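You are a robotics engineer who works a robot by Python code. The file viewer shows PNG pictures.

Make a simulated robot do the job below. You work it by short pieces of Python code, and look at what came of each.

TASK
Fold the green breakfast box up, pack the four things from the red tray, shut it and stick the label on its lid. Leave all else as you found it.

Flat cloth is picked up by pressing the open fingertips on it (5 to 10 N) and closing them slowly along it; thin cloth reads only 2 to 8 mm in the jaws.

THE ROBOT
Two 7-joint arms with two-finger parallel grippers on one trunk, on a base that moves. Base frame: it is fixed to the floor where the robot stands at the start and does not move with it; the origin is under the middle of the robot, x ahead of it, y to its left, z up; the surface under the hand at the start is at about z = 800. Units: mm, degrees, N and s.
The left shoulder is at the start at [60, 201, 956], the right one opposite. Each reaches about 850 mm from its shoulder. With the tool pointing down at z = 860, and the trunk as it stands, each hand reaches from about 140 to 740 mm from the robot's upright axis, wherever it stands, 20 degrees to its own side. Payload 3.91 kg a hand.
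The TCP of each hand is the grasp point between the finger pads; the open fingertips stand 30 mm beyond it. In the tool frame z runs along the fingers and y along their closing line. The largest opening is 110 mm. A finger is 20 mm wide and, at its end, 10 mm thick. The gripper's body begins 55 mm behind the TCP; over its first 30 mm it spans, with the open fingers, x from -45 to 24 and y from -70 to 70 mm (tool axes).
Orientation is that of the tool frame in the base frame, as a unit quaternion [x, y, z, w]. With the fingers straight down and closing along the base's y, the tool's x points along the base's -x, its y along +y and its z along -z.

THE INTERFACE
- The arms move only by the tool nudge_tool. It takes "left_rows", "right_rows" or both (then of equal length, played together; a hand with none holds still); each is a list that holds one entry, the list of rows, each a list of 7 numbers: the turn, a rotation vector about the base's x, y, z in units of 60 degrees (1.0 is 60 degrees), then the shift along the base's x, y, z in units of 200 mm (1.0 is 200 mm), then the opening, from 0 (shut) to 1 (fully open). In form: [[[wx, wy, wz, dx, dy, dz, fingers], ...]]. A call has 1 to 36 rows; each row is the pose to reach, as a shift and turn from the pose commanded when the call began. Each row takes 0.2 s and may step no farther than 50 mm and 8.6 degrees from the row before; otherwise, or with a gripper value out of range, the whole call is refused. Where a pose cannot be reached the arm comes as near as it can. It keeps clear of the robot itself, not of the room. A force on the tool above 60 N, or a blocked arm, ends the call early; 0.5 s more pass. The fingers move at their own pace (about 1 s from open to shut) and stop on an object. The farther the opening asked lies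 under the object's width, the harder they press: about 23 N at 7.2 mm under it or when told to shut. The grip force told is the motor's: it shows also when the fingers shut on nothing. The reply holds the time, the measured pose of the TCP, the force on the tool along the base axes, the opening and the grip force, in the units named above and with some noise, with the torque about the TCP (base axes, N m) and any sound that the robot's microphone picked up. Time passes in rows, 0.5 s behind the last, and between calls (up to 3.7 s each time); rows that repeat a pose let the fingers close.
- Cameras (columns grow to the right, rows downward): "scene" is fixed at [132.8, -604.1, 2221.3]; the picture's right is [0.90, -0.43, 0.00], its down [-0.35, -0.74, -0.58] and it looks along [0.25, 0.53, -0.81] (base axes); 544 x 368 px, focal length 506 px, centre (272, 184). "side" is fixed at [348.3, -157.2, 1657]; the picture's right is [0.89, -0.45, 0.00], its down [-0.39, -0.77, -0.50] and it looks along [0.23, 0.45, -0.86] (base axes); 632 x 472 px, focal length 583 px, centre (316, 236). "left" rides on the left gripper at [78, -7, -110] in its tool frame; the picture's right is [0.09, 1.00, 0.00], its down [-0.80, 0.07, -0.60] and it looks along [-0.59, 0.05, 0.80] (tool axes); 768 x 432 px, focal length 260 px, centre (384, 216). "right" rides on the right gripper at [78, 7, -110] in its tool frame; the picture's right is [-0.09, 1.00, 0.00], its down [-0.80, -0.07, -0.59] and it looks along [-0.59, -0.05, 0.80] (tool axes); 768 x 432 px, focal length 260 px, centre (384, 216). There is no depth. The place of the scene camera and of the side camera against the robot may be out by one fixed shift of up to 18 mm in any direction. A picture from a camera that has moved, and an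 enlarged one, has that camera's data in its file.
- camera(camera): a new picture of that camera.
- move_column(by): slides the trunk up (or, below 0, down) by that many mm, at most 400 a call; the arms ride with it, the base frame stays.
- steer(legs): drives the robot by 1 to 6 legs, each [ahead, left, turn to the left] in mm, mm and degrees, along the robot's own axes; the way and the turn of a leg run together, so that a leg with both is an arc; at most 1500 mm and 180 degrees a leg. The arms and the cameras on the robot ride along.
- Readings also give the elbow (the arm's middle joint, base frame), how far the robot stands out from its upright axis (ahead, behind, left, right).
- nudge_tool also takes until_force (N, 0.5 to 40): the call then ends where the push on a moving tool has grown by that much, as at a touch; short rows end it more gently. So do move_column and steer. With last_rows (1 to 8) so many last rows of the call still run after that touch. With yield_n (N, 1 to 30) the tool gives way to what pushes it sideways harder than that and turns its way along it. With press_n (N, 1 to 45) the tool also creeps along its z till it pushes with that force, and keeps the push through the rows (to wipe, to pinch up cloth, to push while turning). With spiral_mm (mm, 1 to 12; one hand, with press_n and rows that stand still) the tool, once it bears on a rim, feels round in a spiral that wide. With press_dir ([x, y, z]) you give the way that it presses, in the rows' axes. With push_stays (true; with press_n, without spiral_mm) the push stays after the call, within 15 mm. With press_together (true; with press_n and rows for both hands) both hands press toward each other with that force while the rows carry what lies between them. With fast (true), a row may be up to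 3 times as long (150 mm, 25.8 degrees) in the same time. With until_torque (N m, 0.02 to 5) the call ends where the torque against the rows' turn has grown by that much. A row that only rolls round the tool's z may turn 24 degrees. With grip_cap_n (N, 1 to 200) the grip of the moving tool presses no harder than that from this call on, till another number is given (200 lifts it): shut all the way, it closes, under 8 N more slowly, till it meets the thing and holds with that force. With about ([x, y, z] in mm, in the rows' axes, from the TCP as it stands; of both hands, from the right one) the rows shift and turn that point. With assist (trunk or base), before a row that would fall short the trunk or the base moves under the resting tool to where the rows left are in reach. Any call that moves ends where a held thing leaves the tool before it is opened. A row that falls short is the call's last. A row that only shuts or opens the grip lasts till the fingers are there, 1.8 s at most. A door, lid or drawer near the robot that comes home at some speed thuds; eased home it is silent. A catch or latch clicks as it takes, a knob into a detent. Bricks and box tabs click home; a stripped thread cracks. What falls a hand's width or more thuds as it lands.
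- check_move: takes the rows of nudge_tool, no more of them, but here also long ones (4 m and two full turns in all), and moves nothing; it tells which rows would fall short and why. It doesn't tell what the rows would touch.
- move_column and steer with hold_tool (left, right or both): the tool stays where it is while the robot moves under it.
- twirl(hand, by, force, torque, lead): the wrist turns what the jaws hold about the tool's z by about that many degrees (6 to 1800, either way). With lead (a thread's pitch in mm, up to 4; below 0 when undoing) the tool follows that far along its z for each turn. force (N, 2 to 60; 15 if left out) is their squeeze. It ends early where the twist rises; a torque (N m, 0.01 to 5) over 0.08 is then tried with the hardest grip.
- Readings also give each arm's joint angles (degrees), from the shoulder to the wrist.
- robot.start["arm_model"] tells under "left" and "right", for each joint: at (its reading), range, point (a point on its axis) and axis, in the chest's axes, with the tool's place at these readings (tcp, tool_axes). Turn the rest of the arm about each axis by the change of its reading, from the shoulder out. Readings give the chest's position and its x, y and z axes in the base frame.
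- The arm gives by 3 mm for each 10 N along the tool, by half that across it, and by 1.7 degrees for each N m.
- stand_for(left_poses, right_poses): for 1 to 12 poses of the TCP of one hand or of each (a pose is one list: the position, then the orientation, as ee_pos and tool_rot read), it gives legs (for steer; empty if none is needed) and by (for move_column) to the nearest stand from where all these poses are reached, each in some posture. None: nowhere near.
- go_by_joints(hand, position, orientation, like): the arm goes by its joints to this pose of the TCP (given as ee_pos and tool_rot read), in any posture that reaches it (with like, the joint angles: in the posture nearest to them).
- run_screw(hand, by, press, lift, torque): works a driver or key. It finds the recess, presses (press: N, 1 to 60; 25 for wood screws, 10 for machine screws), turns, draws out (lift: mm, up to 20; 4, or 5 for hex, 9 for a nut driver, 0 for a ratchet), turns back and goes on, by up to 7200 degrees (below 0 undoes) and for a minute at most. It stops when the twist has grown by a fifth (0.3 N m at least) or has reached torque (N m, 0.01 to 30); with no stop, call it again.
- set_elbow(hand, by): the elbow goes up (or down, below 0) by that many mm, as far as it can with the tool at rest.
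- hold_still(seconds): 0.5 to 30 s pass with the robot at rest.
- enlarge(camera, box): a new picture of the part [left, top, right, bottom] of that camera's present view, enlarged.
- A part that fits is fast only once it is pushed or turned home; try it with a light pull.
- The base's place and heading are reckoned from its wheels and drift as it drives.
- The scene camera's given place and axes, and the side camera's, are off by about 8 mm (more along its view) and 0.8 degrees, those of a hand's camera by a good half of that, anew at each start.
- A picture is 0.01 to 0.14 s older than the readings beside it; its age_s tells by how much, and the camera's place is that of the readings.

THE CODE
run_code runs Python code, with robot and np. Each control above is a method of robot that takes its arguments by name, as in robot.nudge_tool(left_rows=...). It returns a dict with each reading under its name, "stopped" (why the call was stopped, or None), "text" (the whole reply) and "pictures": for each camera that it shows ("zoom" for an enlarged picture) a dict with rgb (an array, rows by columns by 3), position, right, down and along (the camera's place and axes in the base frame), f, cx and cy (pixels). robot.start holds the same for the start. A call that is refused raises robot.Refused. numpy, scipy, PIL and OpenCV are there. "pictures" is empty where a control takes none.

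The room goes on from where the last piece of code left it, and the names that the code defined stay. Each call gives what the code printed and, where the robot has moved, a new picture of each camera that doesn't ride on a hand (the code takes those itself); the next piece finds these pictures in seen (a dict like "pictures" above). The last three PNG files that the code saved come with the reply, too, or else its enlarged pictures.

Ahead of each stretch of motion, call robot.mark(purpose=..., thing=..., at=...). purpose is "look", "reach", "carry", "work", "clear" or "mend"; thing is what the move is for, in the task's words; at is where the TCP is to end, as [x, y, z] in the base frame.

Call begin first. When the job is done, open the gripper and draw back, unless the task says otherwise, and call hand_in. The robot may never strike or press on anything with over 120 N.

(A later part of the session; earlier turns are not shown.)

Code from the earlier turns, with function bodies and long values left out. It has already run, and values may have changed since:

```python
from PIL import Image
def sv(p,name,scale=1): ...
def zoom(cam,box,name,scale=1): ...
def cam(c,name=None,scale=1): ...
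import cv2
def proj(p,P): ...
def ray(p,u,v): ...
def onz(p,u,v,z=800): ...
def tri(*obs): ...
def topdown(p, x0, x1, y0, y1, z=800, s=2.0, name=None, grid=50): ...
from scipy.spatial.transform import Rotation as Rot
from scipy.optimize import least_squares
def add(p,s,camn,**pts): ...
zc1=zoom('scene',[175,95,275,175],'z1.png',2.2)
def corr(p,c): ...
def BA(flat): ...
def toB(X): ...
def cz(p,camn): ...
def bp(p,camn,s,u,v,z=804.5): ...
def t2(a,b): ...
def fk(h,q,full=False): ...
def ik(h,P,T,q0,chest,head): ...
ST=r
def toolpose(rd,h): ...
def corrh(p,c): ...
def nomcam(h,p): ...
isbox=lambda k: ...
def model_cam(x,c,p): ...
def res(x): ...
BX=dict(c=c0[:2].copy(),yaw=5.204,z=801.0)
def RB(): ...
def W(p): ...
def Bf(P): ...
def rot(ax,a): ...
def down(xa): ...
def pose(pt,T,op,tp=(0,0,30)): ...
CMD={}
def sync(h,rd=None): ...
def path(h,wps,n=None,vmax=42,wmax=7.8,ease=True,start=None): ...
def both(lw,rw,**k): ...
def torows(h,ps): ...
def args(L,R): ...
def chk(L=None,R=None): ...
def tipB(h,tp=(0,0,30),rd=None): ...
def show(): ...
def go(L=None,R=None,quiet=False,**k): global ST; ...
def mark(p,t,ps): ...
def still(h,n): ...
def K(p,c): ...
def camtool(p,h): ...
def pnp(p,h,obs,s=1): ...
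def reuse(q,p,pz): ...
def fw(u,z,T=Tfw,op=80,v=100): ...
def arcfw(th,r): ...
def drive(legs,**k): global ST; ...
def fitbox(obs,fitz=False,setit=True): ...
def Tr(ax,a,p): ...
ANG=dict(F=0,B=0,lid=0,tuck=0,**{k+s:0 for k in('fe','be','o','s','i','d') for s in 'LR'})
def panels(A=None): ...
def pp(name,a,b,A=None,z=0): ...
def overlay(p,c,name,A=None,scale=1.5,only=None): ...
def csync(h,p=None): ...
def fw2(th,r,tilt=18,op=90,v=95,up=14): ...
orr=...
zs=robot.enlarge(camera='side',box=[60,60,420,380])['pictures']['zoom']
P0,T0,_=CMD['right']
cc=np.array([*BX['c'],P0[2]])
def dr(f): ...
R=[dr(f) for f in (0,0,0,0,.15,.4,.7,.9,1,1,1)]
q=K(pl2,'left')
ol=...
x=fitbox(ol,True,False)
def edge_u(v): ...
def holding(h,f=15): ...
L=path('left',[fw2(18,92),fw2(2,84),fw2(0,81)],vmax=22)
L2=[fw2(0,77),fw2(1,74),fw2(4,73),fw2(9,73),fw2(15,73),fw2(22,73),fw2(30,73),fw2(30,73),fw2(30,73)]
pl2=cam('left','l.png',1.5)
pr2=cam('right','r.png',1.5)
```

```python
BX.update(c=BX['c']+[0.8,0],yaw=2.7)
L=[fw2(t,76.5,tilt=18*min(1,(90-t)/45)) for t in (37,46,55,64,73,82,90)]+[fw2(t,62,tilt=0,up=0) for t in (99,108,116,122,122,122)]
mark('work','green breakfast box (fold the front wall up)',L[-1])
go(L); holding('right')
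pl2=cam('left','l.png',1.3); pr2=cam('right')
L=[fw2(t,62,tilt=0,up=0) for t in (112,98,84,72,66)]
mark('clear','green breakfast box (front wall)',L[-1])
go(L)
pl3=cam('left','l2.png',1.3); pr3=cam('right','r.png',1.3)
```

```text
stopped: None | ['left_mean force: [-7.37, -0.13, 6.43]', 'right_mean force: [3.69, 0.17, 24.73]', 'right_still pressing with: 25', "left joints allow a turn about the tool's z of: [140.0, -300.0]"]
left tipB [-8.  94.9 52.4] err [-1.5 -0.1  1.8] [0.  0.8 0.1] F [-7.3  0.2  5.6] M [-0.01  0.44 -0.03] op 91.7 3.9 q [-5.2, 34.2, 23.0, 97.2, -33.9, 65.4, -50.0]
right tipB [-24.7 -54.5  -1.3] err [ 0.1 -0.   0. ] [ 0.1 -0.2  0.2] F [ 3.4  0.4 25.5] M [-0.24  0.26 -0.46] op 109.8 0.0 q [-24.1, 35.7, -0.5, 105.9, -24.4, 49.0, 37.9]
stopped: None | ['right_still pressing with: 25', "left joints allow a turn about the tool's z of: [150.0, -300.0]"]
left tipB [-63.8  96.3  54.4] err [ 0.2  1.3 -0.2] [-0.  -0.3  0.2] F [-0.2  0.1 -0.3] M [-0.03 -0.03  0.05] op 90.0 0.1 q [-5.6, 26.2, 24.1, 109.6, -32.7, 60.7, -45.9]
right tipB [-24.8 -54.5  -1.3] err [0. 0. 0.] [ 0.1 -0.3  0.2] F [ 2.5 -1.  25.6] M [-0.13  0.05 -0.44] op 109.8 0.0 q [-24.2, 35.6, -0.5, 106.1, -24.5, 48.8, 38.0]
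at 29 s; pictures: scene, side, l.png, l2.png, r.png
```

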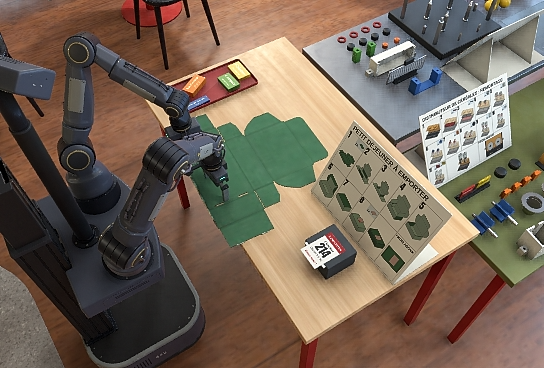

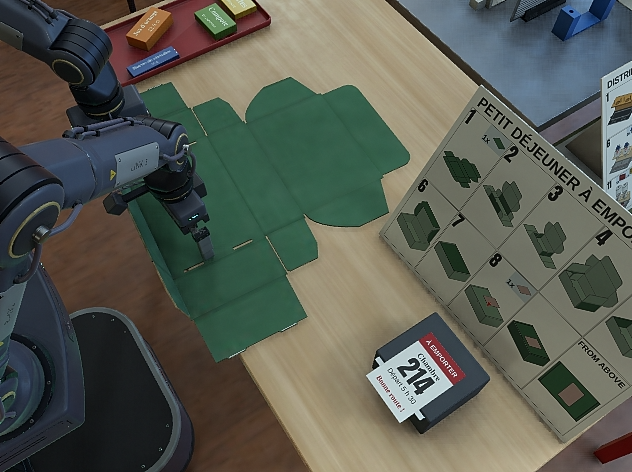

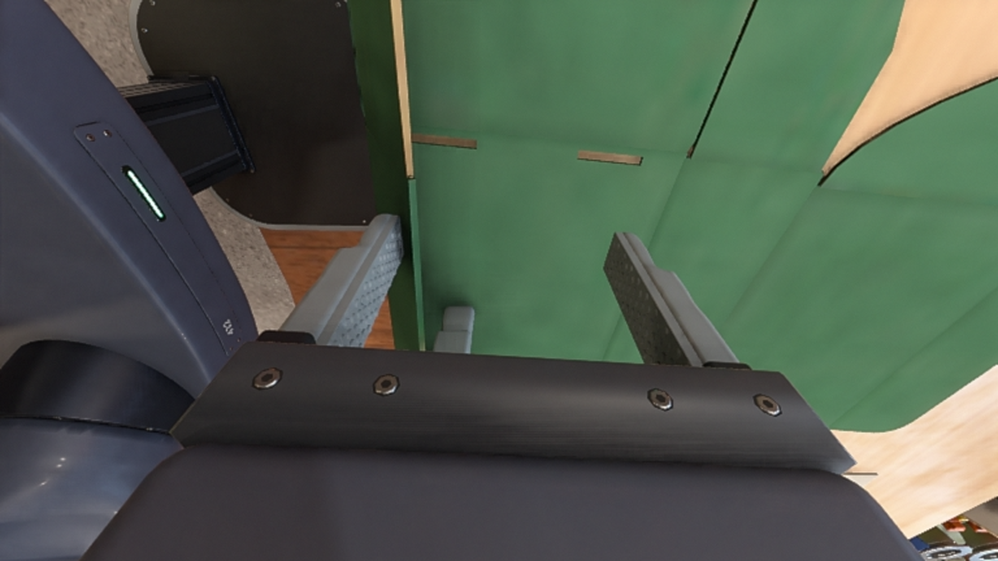

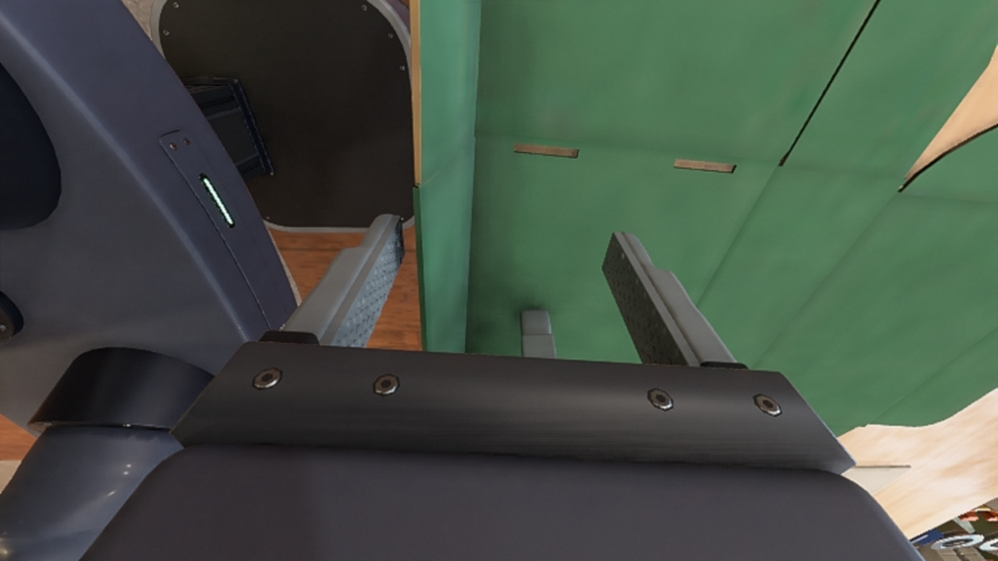

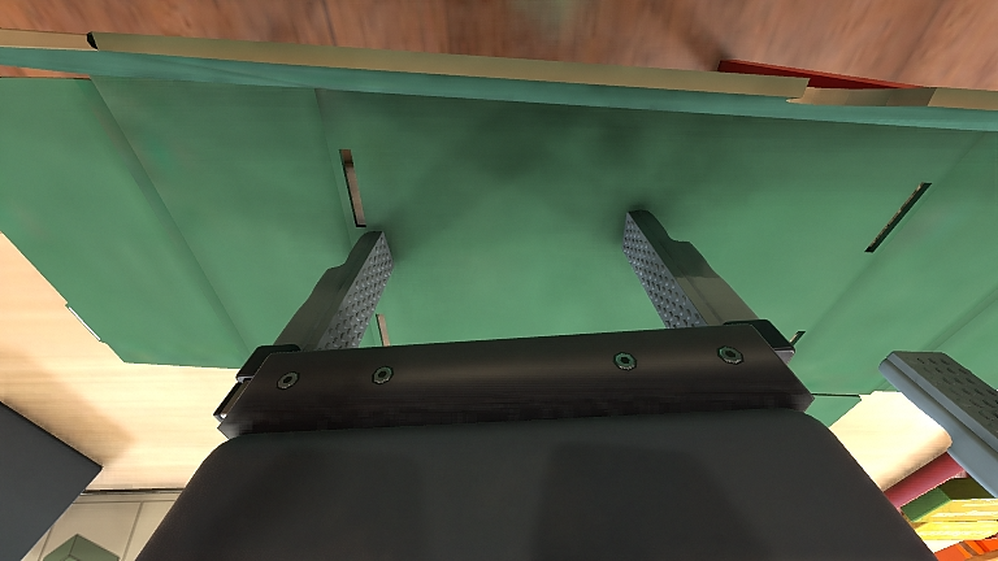

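```python
SL=dict(fi=(-62,119.5,0),fo=(-62,123.8,0),mo=(-27.1,123.8,0),mi=(-27.1,119.5,0),ni=(27.1,119.5,0),no=(27.1,123.8,0),bo=(62,123.8,0),bi=(62,119.5,0))
q=K(pl3,'left'); ol=[(q,SL[k],u/1.3,v/1.3) for k,(u,v) in dict(fi=(513,152),fo=(515,143),mo=(579,149),mi=(577,158),ni=(673,167),no=(676,159),bo=(737,164),bi=(733,173)).items()]+[(q,(84.5,125,0),779/1.3,166/1.3),(q,(164.5,118,0),899/1.3,192/1.3)]
x=fitbox(ol,True,False)
def fitang(obs,names,A=None,x0=None,boxfit=None):
    "obs: (corrected pic, panel, a, b, zlocal, u, v)"
    A=dict(A or {}); old=dict(BX)
    if boxfit is not None: BX.update(c=boxfit[:2].copy(),yaw=boxfit[2],z=boxfit[3])
    def f(x):
        A.update(dict(zip(names,x))); return np.concatenate([proj(p,W(pp(n,a,b,A,z)))-[u,v] for p,n,a,b,z,u,v in obs])
    s=least_squares(f,x0 or [ANG[n] or 45 for n in names]); BX.update(old); print(dict(zip(names,s.x.round(1))),'res',s.fun.round(1)); return dict(zip(names,s.x))
fitang([(q,'F',-161.7,125.3,0,420/1.3,186/1.3)],['F'],x0=[80],boxfit=x)
fitang([(K(pl2,'left'),'F',-161.7,125.3,0,416/1.3,178/1.3)],['F'],x0=[120],boxfit=x)
BX.update(c=x[:2].copy(),yaw=x[2])
z=zoom('left',[270,60,420,220],'z1.png',2)
z=zoom('right',[0,0,300,120],'z2.png',1.6)
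z=zoom('side',[120,220,260,340],'z3.png',1.6)
```

```text
box [390.39 452.55   2.69 799.64] rms 0.72
{'F': np.float64(79.0)} res [ 0.1 -0.8]
{'F': np.float64(118.9)} res [-0.3 -4.1]
z1.png (432, 768, 3) {'position': array([310.2, 622.6, 997.2]), 'right': array([0.9901, 0.1407, 0.0063]), 'down': array([ 0.1094, -0.7963,  0.5948]), 'along': array([ 0.0888, -0.5882, -0.8038]), 'f': 701.7, 'cx': 489.3, 'cy': 421.2, 'age_s': 0.023}
z2.png (432, 768, 3) {'position': array([289.7, 389.1, 942.5]), 'right': array([-9.600e-02,  9.953e-01, -1.000e-04]), 'down': array([0.7943, 0.0766, 0.6026]), 'along': array([ 0.5999,  0.0577, -0.798 ]), 'f': 665.3, 'cx': 983.0, 'cy': 553.0, 'age_s': 0.047}
z3.png (472, 632, 3) {'position': array([ 348.3, -157.2, 1657. ]), 'right': array([ 0.8918, -0.4524,  0.    ]), 'down': array([-0.391 , -0.7708, -0.503 ]), 'along': array([ 0.2275,  0.4486, -0.8643]), 'f': 2293.0, 'cx': 811.6, 'cy': 62.9, 'age_s': 0.098}
at 29 s; pictures: z1.png, z2.png, z3.png
```

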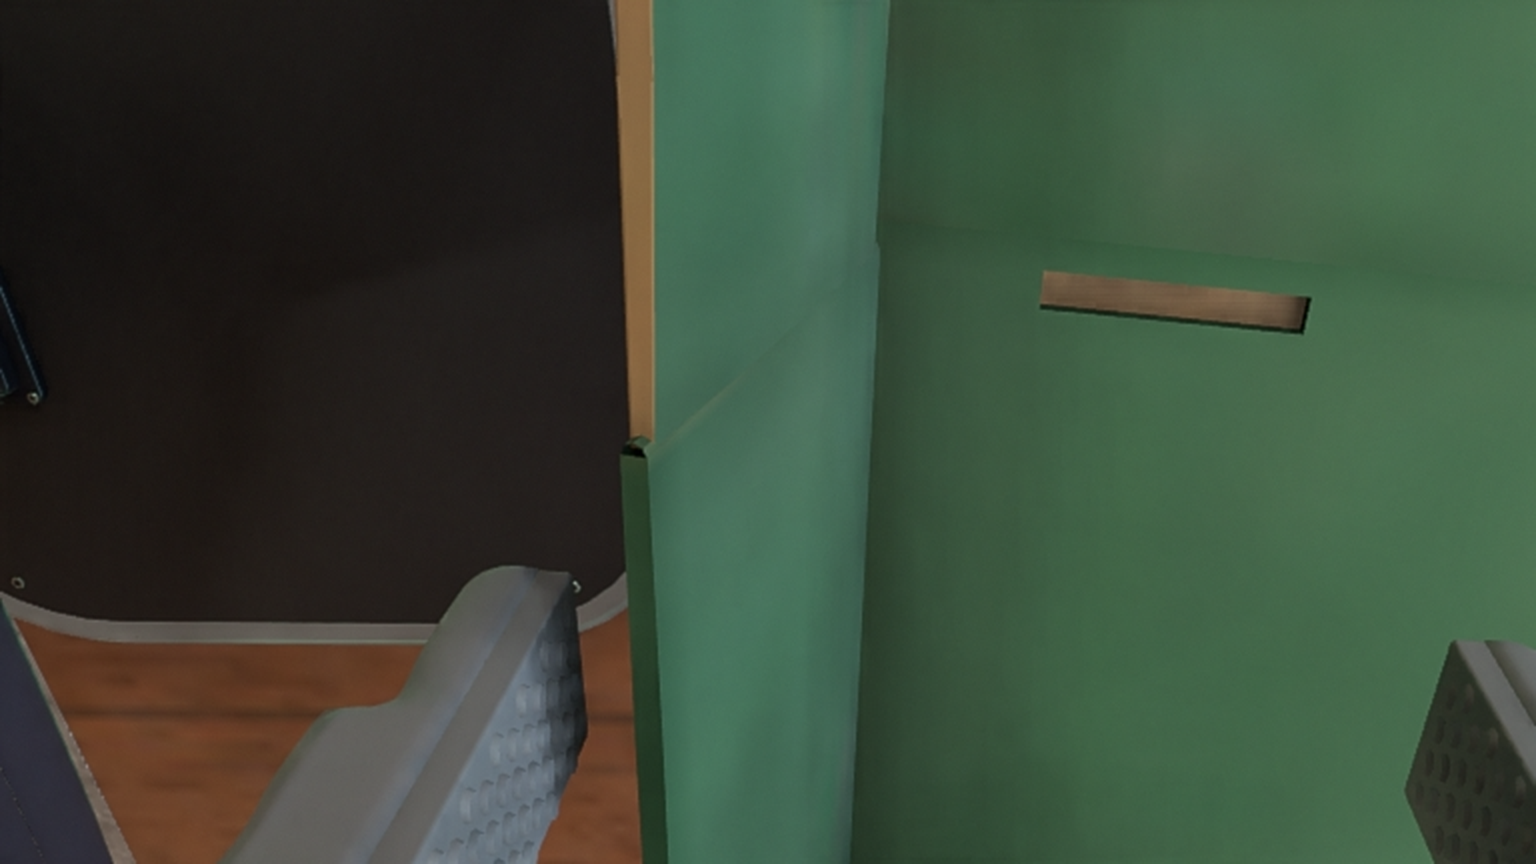

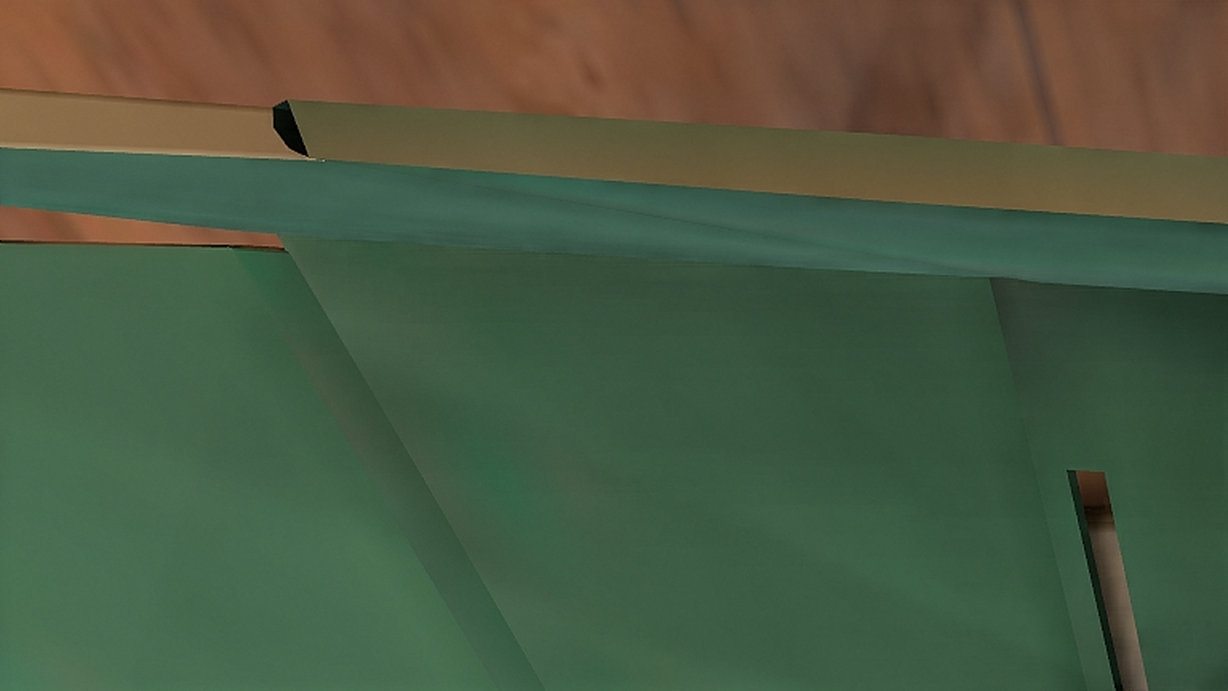

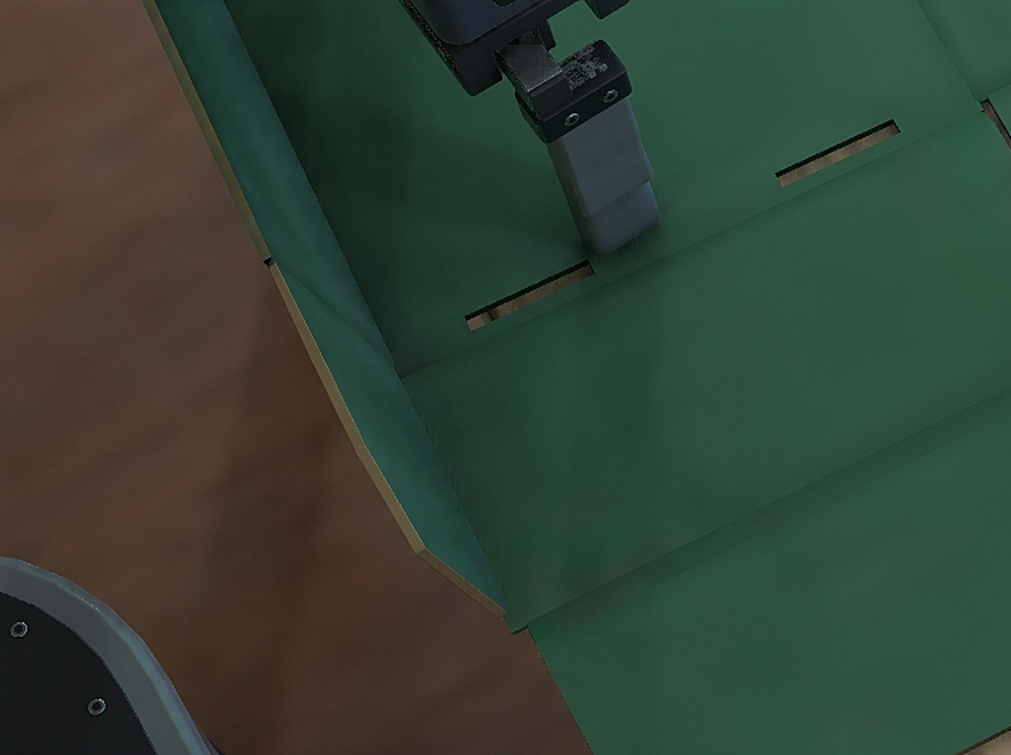

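```python
ANG['F']=79
def boxpts(x0,x1,y0,y1,z0,z1): return np.array([[x,y,z] for x in(x0,x1) for y in(y0,y1) for z in(z0,z1)],float)
ED=[(0,1),(2,3),(4,5),(6,7),(0,2),(1,3),(4,6),(5,7),(0,4),(1,5),(2,6),(3,7)]
def handboxes(op,h='left'):
    o=op/2; s=-7 if h=='left' else 7
    B=dict(f1=(-10,10,o,o+10,5,30),f2=(-10,10,-o-10,-o,5,30),g1=(-10,10,o,o+15,-40,5),g2=(-10,10,-o-15,-o,-40,5),c1=(-13,13,o,o+20,-55,-40),c2=(-13,13,-o-20,-o,-55,-40),
      body=(-24,24,-62,62,-110,-55),sb=(-58,-24,-28,28,-140,-80),wrist=(-45,45,-45,45,-250,-110),cam=(62,98,s-22,s+22,-132,-98),arm=(40,70,s-10,s+10,-150,-115))
    return B
def drawhand(p,c,P,T,op,h,name,scale=2):
    q=K(p,c); im=np.ascontiguousarray(np.array(Image.fromarray(p['rgb']).resize((int(p['rgb'].shape[1]*scale),int(p['rgb'].shape[0]*scale)),Image.LANCZOS)))
    for k,b in handboxes(op,h).items():
        X=boxpts(*b)@T.T+P; U=proj(q,X)*scale
        col={'sb':(255,0,0),'cam':(0,255,255),'wrist':(255,0,255)}.get(k,(255,255,0))
        for i,j in ED: cv2.line(im,tuple(int(a) for a in U[i]),tuple(int(a) for a in U[j]),col,1,cv2.LINE_AA)
    Image.fromarray(im).save(name)
z=robot.enlarge(camera='side',box=[90,120,250,270])['pictures']['zoom']
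P,T=toolpose(ST,'right'); drawhand(z,'side',P,T,110,'right','a.png'); sv(z,'b.png',2)
P,T=toolpose(robot.start,'left'); drawhand(zc1,'scene',P+[3.7,0,0],T,110,'left','c.png',2.2)
```

```text
at 29 s; pictures: a.png, b.png, c.png
```

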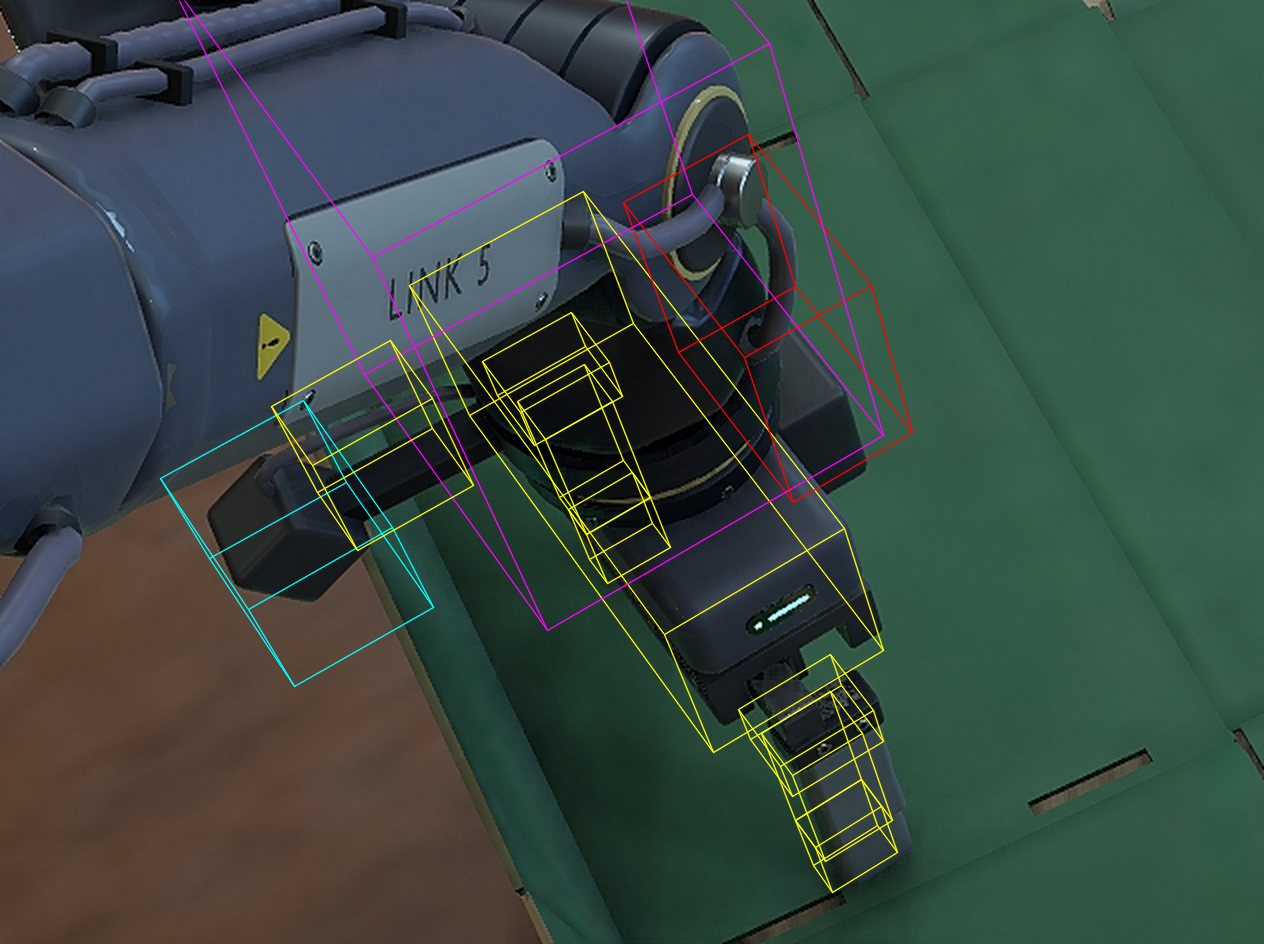

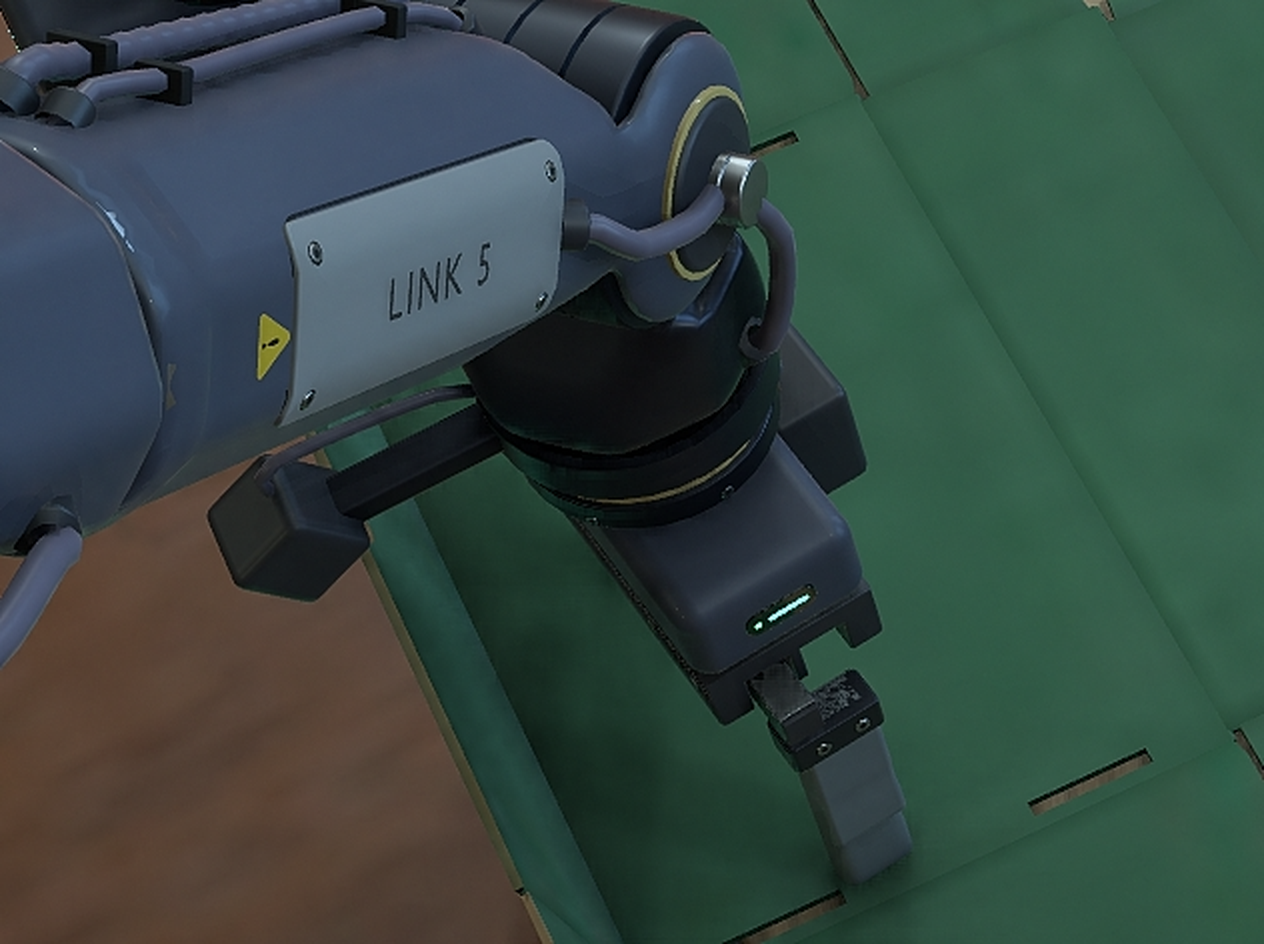

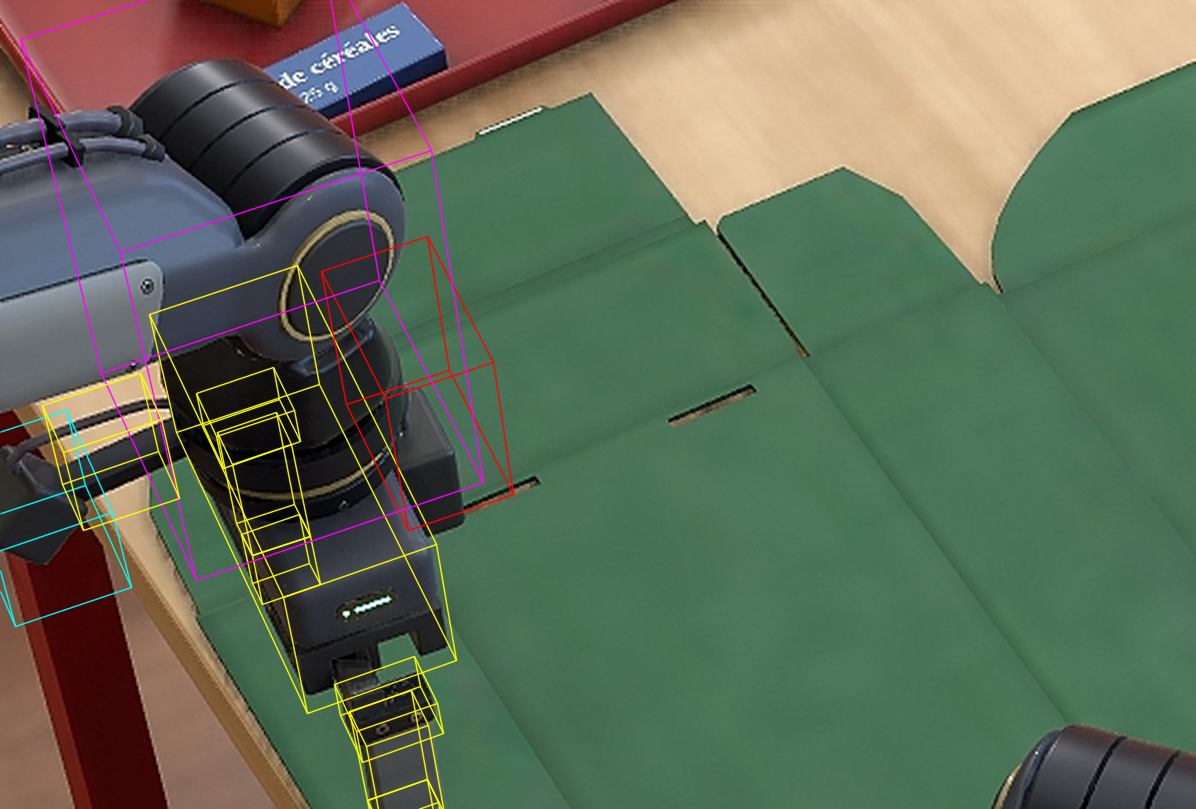

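```python
def handboxes(op,h='left'):
    o=op/2; s=-7 if h=='left' else 7
    return {'tip+':(-10,10,o,o+10,5,30),'tip-':(-10,10,-o-10,-o,5,30),'fin+':(-10,10,o,o+14,-38,5),'fin-':(-10,10,-o-14,-o,-38,5),'car+':(-13,13,o,o+18,-55,-38),'car-':(-13,13,-o-18,-o,-55,-38),
      'body':(-24,24,-59,59,-110,-55),'sb':(-46,-24,-26,26,-110,-62),'cam':(63,98,s-16,s+16,-132,-97),'arm':(40,70,s-8,s+8,-135,-112)}
def handpts(op,h):
    out={}
    for k,b in handboxes(op,h).items():
        g=[np.linspace(b[2*i],b[2*i+1],max(2,int((b[2*i+1]-b[2*i])/6)+1)) for i in range(3)]
        X=np.stack(np.meshgrid(*g,indexing='ij'),-1); m=np.ones(X.shape[:3],bool); m[1:-1,1:-1,1:-1]=False; out[k]=X[m]
    a=np.linspace(0,2*np.pi,28,endpoint=False)
    out['wrist']=np.array([[(43 if z>-165 else 52)*np.cos(t),(43 if z>-165 else 52)*np.sin(t),z] for t in a for z in np.arange(-250,-105,10)])
    return out
def polyd(pts,X):
    pts=np.array(pts,float); d=np.full(len(X),1e9); ins=np.zeros(len(X),bool)
    for a,b in zip(pts,np.roll(pts,-1,0)):
        e=b-a; t=np.clip((X-a)@e/(e@e),0,1); d=np.minimum(d,np.linalg.norm(X-a-t[:,None]*e,axis=1))
        ins^=((a[1]>X[:,1])!=(b[1]>X[:,1]))&(X[:,0]<(b[0]-a[0])*(X[:,1]-a[1])/(b[1]-a[1]+1e-12)+a[0])
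    return np.where(ins,0,d)
TE=np.array([331.2,431.4]); TU=np.array([np.cos(np.radians(7)),np.sin(np.radians(7))]); TV=np.array([-TU[1],TU[0]])
def envd(Xw):
    a=(Xw[:,:2]-TE)@TU; b=(Xw[:,:2]-TE)@TV; z=Xw[:,2]-801.1
    def bd(a0,a1,b0,b1,z0,z1):
        d=np.stack([np.maximum(a0-a,a-a1),np.maximum(b0-b,b-b1),np.maximum(z0-z,z-z1)],1); return (np.linalg.norm(np.maximum(d,0),axis=1)+np.minimum(d.max(1),0)).min()
    out={'table':bd(0,650,-640,540,-110,0),'tray':bd(55,440,318,510,0,28),'disp':bd(145,275,-520,-400,0,78)}
    sa=a-(303+np.clip(z,0,300)*0.40); out['stand']=np.linalg.norm(np.stack([np.maximum(-sa,0)*.93,np.maximum(b+215,0),np.maximum(z-302,0)],1),axis=1).min()
    return out
def clear(h,ps,A=None,thr=8,skip=(),other=None,MB=None):
    best={}
    for i,(P,T,op) in enumerate(ps):
        Ai=A[i] if isinstance(A,list) else A; pn=panels(Ai)
        if other is not None:
            from scipy.spatial import cKDTree
            o=other[min(i,len(other)-1)]; tree=cKDTree(np.concatenate(list(handpts(o[2],'left' if h=='right' else 'right').values()))@o[1].T+o[0])
        for k,X in handpts(op,h).items():
            Xw=X@T.T+P; Xb=Bf(Xw); ds=envd(Xw)
            if MB is not None: Mi=np.linalg.inv(MB[i] if isinstance(MB,list) else MB); Xb=Xb@Mi[:3,:3].T+Mi[:3,3]
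            for n,(M,pts) in pn.items():
                Xl=(Xb-M[:3,3])@M[:3,:3]; dz=np.maximum(np.abs(Xl[:,2]+1.3)-1.3,0)
                if dz.min()>thr: continue
                ds[n]=np.hypot(polyd(pts,Xl[:,:2]),dz).min()
            if other is not None: ds['OTHER']=tree.query(Xw)[0].min()-20
            for n,d in ds.items():
                if d<thr and n not in skip and d<best.get((k,n),(1e9,))[0]: best[(k,n)]=(round(float(d),1),i)
    print(h,'near:',{f'{k}/{n}':v for (k,n),v in best.items()})
def qpath(h,ps,step=1):
    q=np.array(ST[h+'_joint angles'],float); out=[]
    for P,T,_ in ps:
        q,e=ik(h,P,T,q,np.array(ST['chest position']),ST['robot x, y, heading'][2]); out.append((q.round(0).tolist(),round(e,1)))
    for o in out[step-1::step]: print(o)
csync('left',pl3); CMD['right']=(*toolpose(ST,'right'),110.)
def gripF(th,op,v=-30,r=25):
    a=np.radians(th); return pose([-84-r*np.cos(a),v,-1.3+r*np.sin(a)],rot('y',th-90)@down(270),op)
Trod=rot('z',12)@rot('x',-80)@down(180); print(Trod.round(2))
standby=pose([205,225,16],Trod,110,(0,55,30))
Lw=[pose([-62,105,95],down(97),95),pose([20,190,130],rot('x',-20)@down(135),105),pose([150,225,100],rot('z',8)@rot('x',-58)@down(172),110),standby]
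Rw=[pose([-32,-50,60],down(205),100),pose([-75,-36,92],rot('y',-5)@down(250),75),gripF(79,50,r=88),gripF(79,40,r=25)]
L,R=both(Lw,Rw); print(len(L)); clear('left',L,other=R); clear('right',R); chk(L,R); qpath('left',L,4)
```

```text
[[-0.98 -0.04  0.2 ]
 [-0.21  0.17 -0.96]
 [-0.   -0.98 -0.17]]
17
left near: {'car+/tray': (1.6, 15), 'body/tray': (3.5, 16)}
right near: {'tip+/F': (5.9, 6)}
every row is in reach
([4.0, 20.0, 21.0, 97.0, -17.0, 70.0, -44.0], np.float64(0.0))
([15.0, 30.0, 18.0, 78.0, -0.0, 76.0, -39.0], np.float64(0.0))
([24.0, 47.0, 18.0, 57.0, 17.0, 83.0, -27.0], np.float64(0.0))
([28.0, 69.0, 25.0, 37.0, 33.0, 87.0, -17.0], np.float64(0.0))
at 29 s; pictures: scene, side
```

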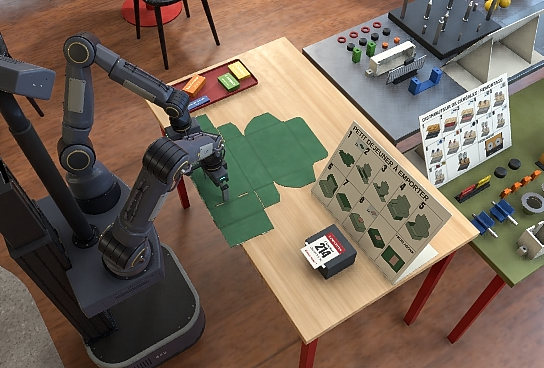

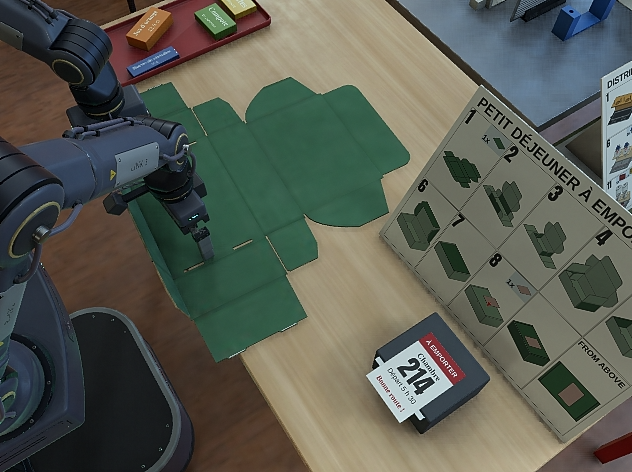

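```python
class frame:
    def __init__(s,**k): s.k=k
    def __enter__(s): s.o=dict(BX); BX.update(s.k)
    def __exit__(s,*a): BX.update(s.o)
TGT=dict(c=np.array([379.0,451.5]),yaw=7.0)
Trod=rot('z',8)@rot('x',-80)@down(180)
with frame(**TGT): standby=pose([208,203,22],Trod,110,(0,55,30))
Lw[-1]=standby
L,R=both(Lw,Rw); clear('left',L,other=R)
mark('reach','green breakfast box (front wall, and beside the lid)',R[-1])
go(L,R)
pr2=cam('right','r.png',1.3); pl2=cam('left','l.png',1.3)
```

```text
left near: {'car+/tray': (7.1, 15)}
stopped: None | ["left joints allow a turn about the tool's z of: [170.0, -200.0]", "right joints allow a turn about the tool's z of: [270.0, -180.0]"]
left tipB [182.5 205.8  78.3] err [-0.3 -2.4  2. ] [-0.2 -0.2  0.2] F [-0.  -0.6  0.7] M [0.   0.   0.06] op 107.6 0.1 q [30.3, 64.6, 24.9, 49.0, 37.8, 81.6, -21.3]
right tipB [-92.3 -32.7  13.1] err [ -3.5  -2.5 -10.2] [-0.5 -0.   1.1] F [-0.1 -0.4  0.3] M [0.01 0.02 0.  ] op 39.7 0.1 q [-25.7, 28.6, 14.4, 122.0, -45.7, 44.8, -12.8]
at 34 s; pictures: scene, side, r.png, l.png
```

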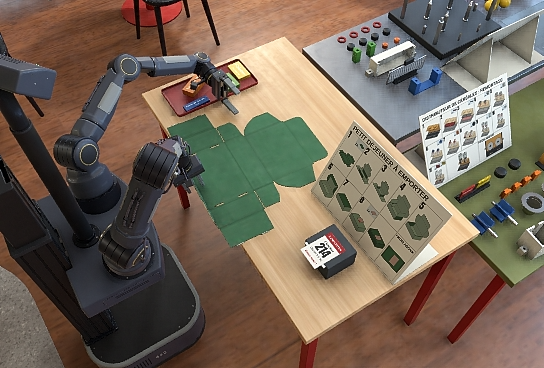

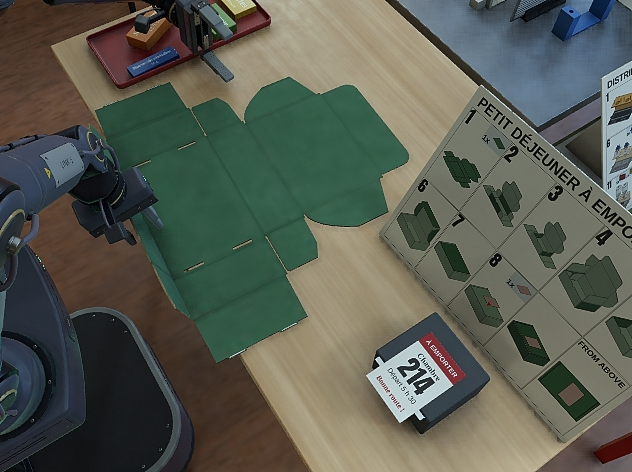

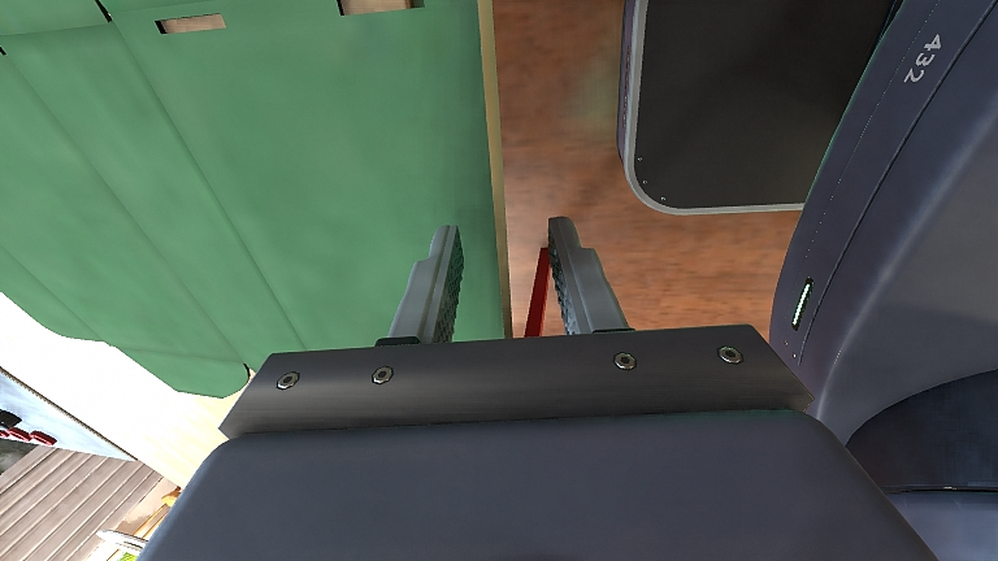

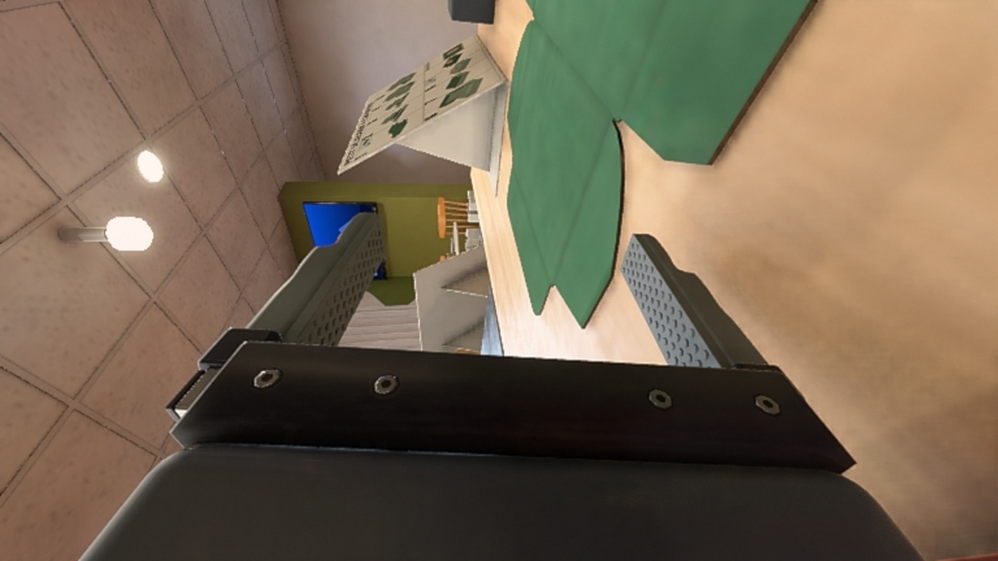

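```python
csync('right',pr2); csync('left',pl2)
q=K(pr2,'right')
for u,v in[(478,0),(487,130),(503,330)]: print(Bf(onz(q,u/1.3,v/1.3,BX['z']+75.2-2)).round(1), pp('F',-161.7,0).round(1))
for u,v in[(155,21),(219,13),(227,28),(163,35),(345,15),(424,7)]: print(Bf(onz(q,u/1.3,v/1.3,BX['z']-2)).round(1))
P,T,_=CMD['right']; print(Bf(P+T@[0,0,30]),(RB().T@T).round(3))
```

```text
[ -99.  -113.6   73.2] [-97.5   0.   75.2]
[-98.7 -91.8  73.2] [-97.5   0.   75.2]
[-98.6 -31.6  73.2] [-97.5   0.   75.2]
[  63.2 -123.1   -2. ]
[  29.2 -123.3   -2. ]
[  28.5 -118.3   -2. ]
[  62.9 -118.1   -2. ]
[ -27.3 -118.6   -2. ]
[ -60.  -118.5   -2. ]
[-88.39071576 -30.8918188   14.9536805 ] [[ 0.017 -0.981  0.193]
 [-1.    -0.019 -0.006]
 [ 0.009 -0.193 -0.981]]
at 34 s; pictures: none, as the robot has not moved
```

```python
R0=[gripF(79,20,r=19),gripF(79,0,r=20),gripF(79,0,r=20),gripF(79,0,r=20)]
R1=[gripF(t,0,r=20) for t in (84,92,100,108,116,124,131,135,135)]
R2=[gripF(t,0,r=20) for t in (128,120,112,104,96,90,90,90)]
clear('right',R1,A=[{'F':t} for t in (84,92,100,108,116,124,131,135,135)],skip=('F',),other=[CMD['left']]); chk(None,R0+R1+R2)
mark('work','green breakfast box (crease the front wall upright)',R2[-1])
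go(None,R0+R1)
pr2=cam('right','r.png',1.3); ps2=cam('side','s.png',1.5)
go(None,R2)
pr3=cam('right','r2.png',1.3)
```

```text
right near: {'tip-/base': (5.8, 8)}
every row is in reach
stopped: None | ["right joints allow a turn about the tool's z of: [270.0, -150.0]"]
left tipB [182.7 205.8  78.4] err [ 0.4 -0.5  1.1] [0.  0.1 0.1] F [ 0.3  0.1 -0.6] M [-0.01  0.02  0.  ] op 107.6 0.1 q [30.3, 64.5, 24.9, 49.2, 37.8, 81.5, -21.3]
right tipB [-72.7 -30.6  11.8] err [-2.9 -0.5 -1. ] [-0.  -0.3  0.2] F [-0.  -0.2  1.7] M [ 0.08 -0.27  0.04] op 2.5 23.1 q [-5.2, 57.5, 21.2, 78.8, -11.2, 93.4, -48.8]
stopped: None | ['left_mean force: [-0.63, 0.38, 0.28]', 'right_mean force: [0.07, -0.04, 1.85]', "right joints allow a turn about the tool's z of: [280.0, -170.0]"]
left tipB [182.8 205.9  78.2] err [ 0.5 -0.4  0.9] [0.  0.1 0.1] F [ 0.   0.4 -0.6] M [0.   0.01 0.  ] op 107.6 0.0 q [30.2, 64.7, 24.9, 48.9, 37.8, 81.6, -21.2]
right tipB [-87.8 -31.   17.7] err [-3.8 -1.1 -1. ] [ 0.2 -0.   0.1] F [0.  0.3 0.9] M [ 0.04 -0.05  0.03] op 2.5 22.4 q [-18.6, 31.6, 17.5, 113.8, -32.7, 52.7, -27.1]
at 39 s; pictures: scene, side, r.png, s.png, r2.png
```

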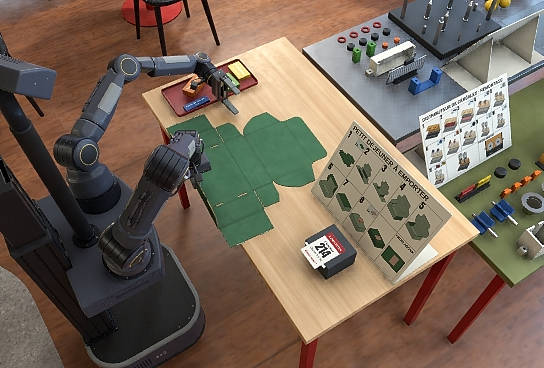

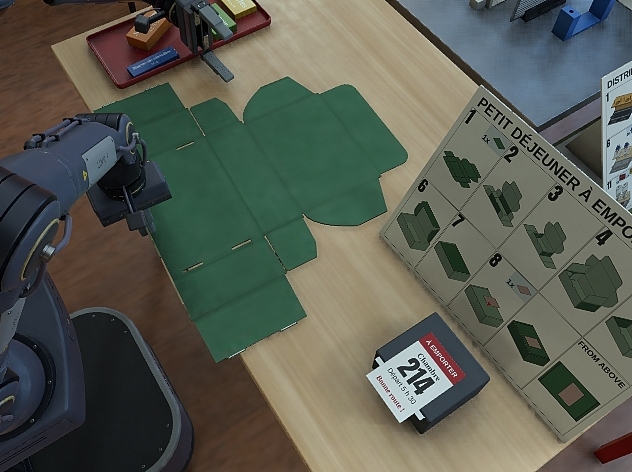

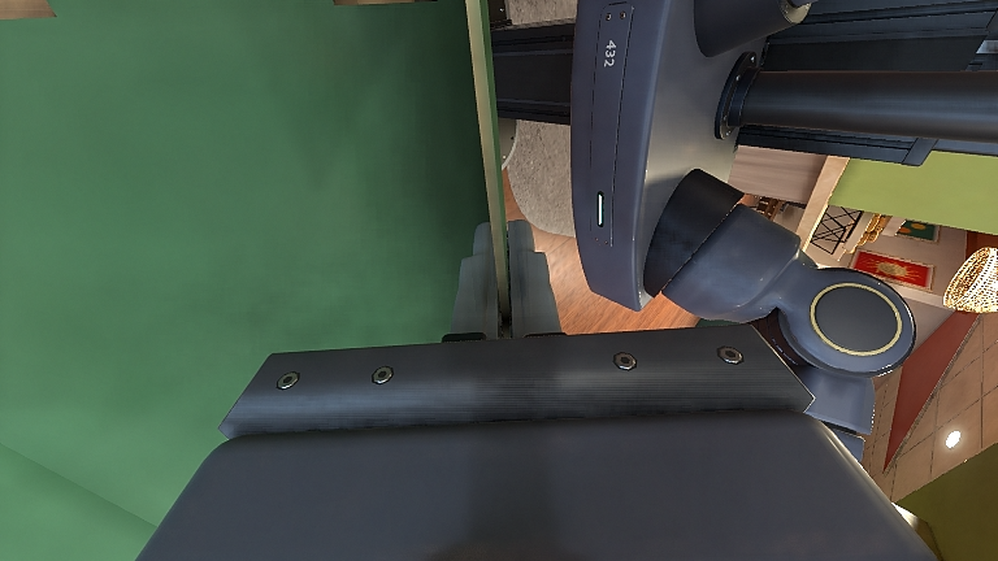

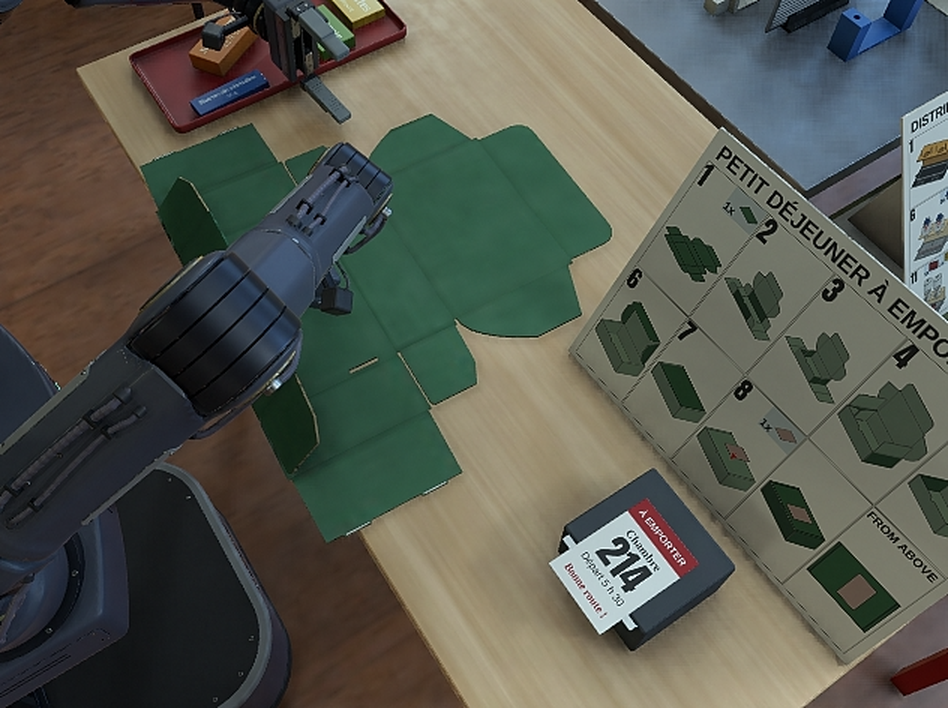

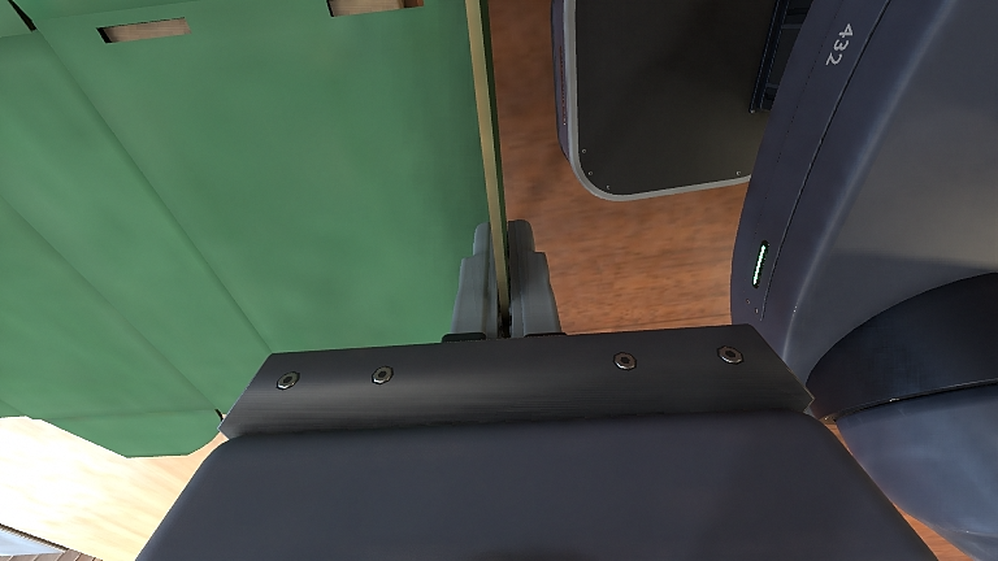

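```python
def mir(k): a=SL[k]; return (a[0],-a[1],0)
q=K(pr3,'right'); orr=[(q,mir(k),u/1.3,v/1.3) for k,(u,v) in dict(bo=(97,29),no=(183,17),ni=(191,33),bi=(107,43),mi=(332,17),fi=(424,7)).items()]+[(q,(84.5,-125,0),36/1.3,32/1.3),(q,(164.5,118,0),222/1.3,421/1.3)]
x=fitbox(orr,True,False); BX.update(c=x[:2].copy(),yaw=x[2]); ANG['F']=88
Pc,Tc=camtool(pr3,'right'); print('tool in box',Bf(Pc+Tc@[0,0,30]).round(1),'cmd',Bf(CMD['right'][0]+CMD['right'][1]@[0,0,30]).round(1))
P0,T0,_=CMD['right']; c_old=np.array([*BX['c'],0]); c_new=np.array([*TGT['c'],0]); dy=TGT['yaw']-BX['yaw']
def sq(f,tilt,lift=0):
    R=rot('z',dy*f); P=c_old+(c_new-c_old)*f+R@(P0-c_old)+[0,0,lift]; T=R@T0
    e=np.array([*(TE+TV*((P[:2]-TE)@TV)),801.1]); Rt=Rot.from_rotvec(-np.radians(tilt)*np.array([*TV,0])).as_matrix()
    return (e+Rt@(P-e),Rt@T,0.)
R=[sq(.2,0,2),sq(.55,0,2),sq(.85,0,2),sq(1,1,1.5),sq(1,4,1),sq(1,8,1),sq(1,11,1),sq(1,12,1),sq(1,12,1),sq(1,12,1)]
chk(None,R)
mark('work','green breakfast box (tip it to lift the lid)',R[-1])
go(None,R); BX.update(TGT)
pl2=cam('left','l.png',1.3); pr2=cam('right','r.png',1.3)
```

```text
box [386.05 453.4    3.43 803.39] rms 1.83
tool in box [-81.8 -30.6  18.1] cmd [-80.1 -30.   18.7]
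every row is in reach
stopped: None | ['left_mean force: [-0.24, -0.34, -0.01]', 'right_mean force: [1.07, -0.11, 5.36]', "right joints allow a turn about the tool's z of: [260.0, -170.0]"]
left tipB [189.6 202.3  78.3] err [ 0.4 -0.5  1. ] [0.  0.1 0.1] F [1.1 0.  0.6] M [-0.07  0.    0.  ] op 107.6 0.0 q [30.2, 64.7, 24.9, 48.9, 37.8, 81.6, -21.3]
right tipB [-92.4 -36.3  13.2] err [-3.4  0.4  0.2] [-0.1 -0.3  0.1] F [ 0.8 -0.4  5.7] M [ 0.13 -0.09 -0.02] op 2.5 23.9 q [-26.0, 26.7, 13.4, 124.7, -46.8, 42.1, -14.3]
at 41 s; pictures: scene, side, l.png, r.png
```

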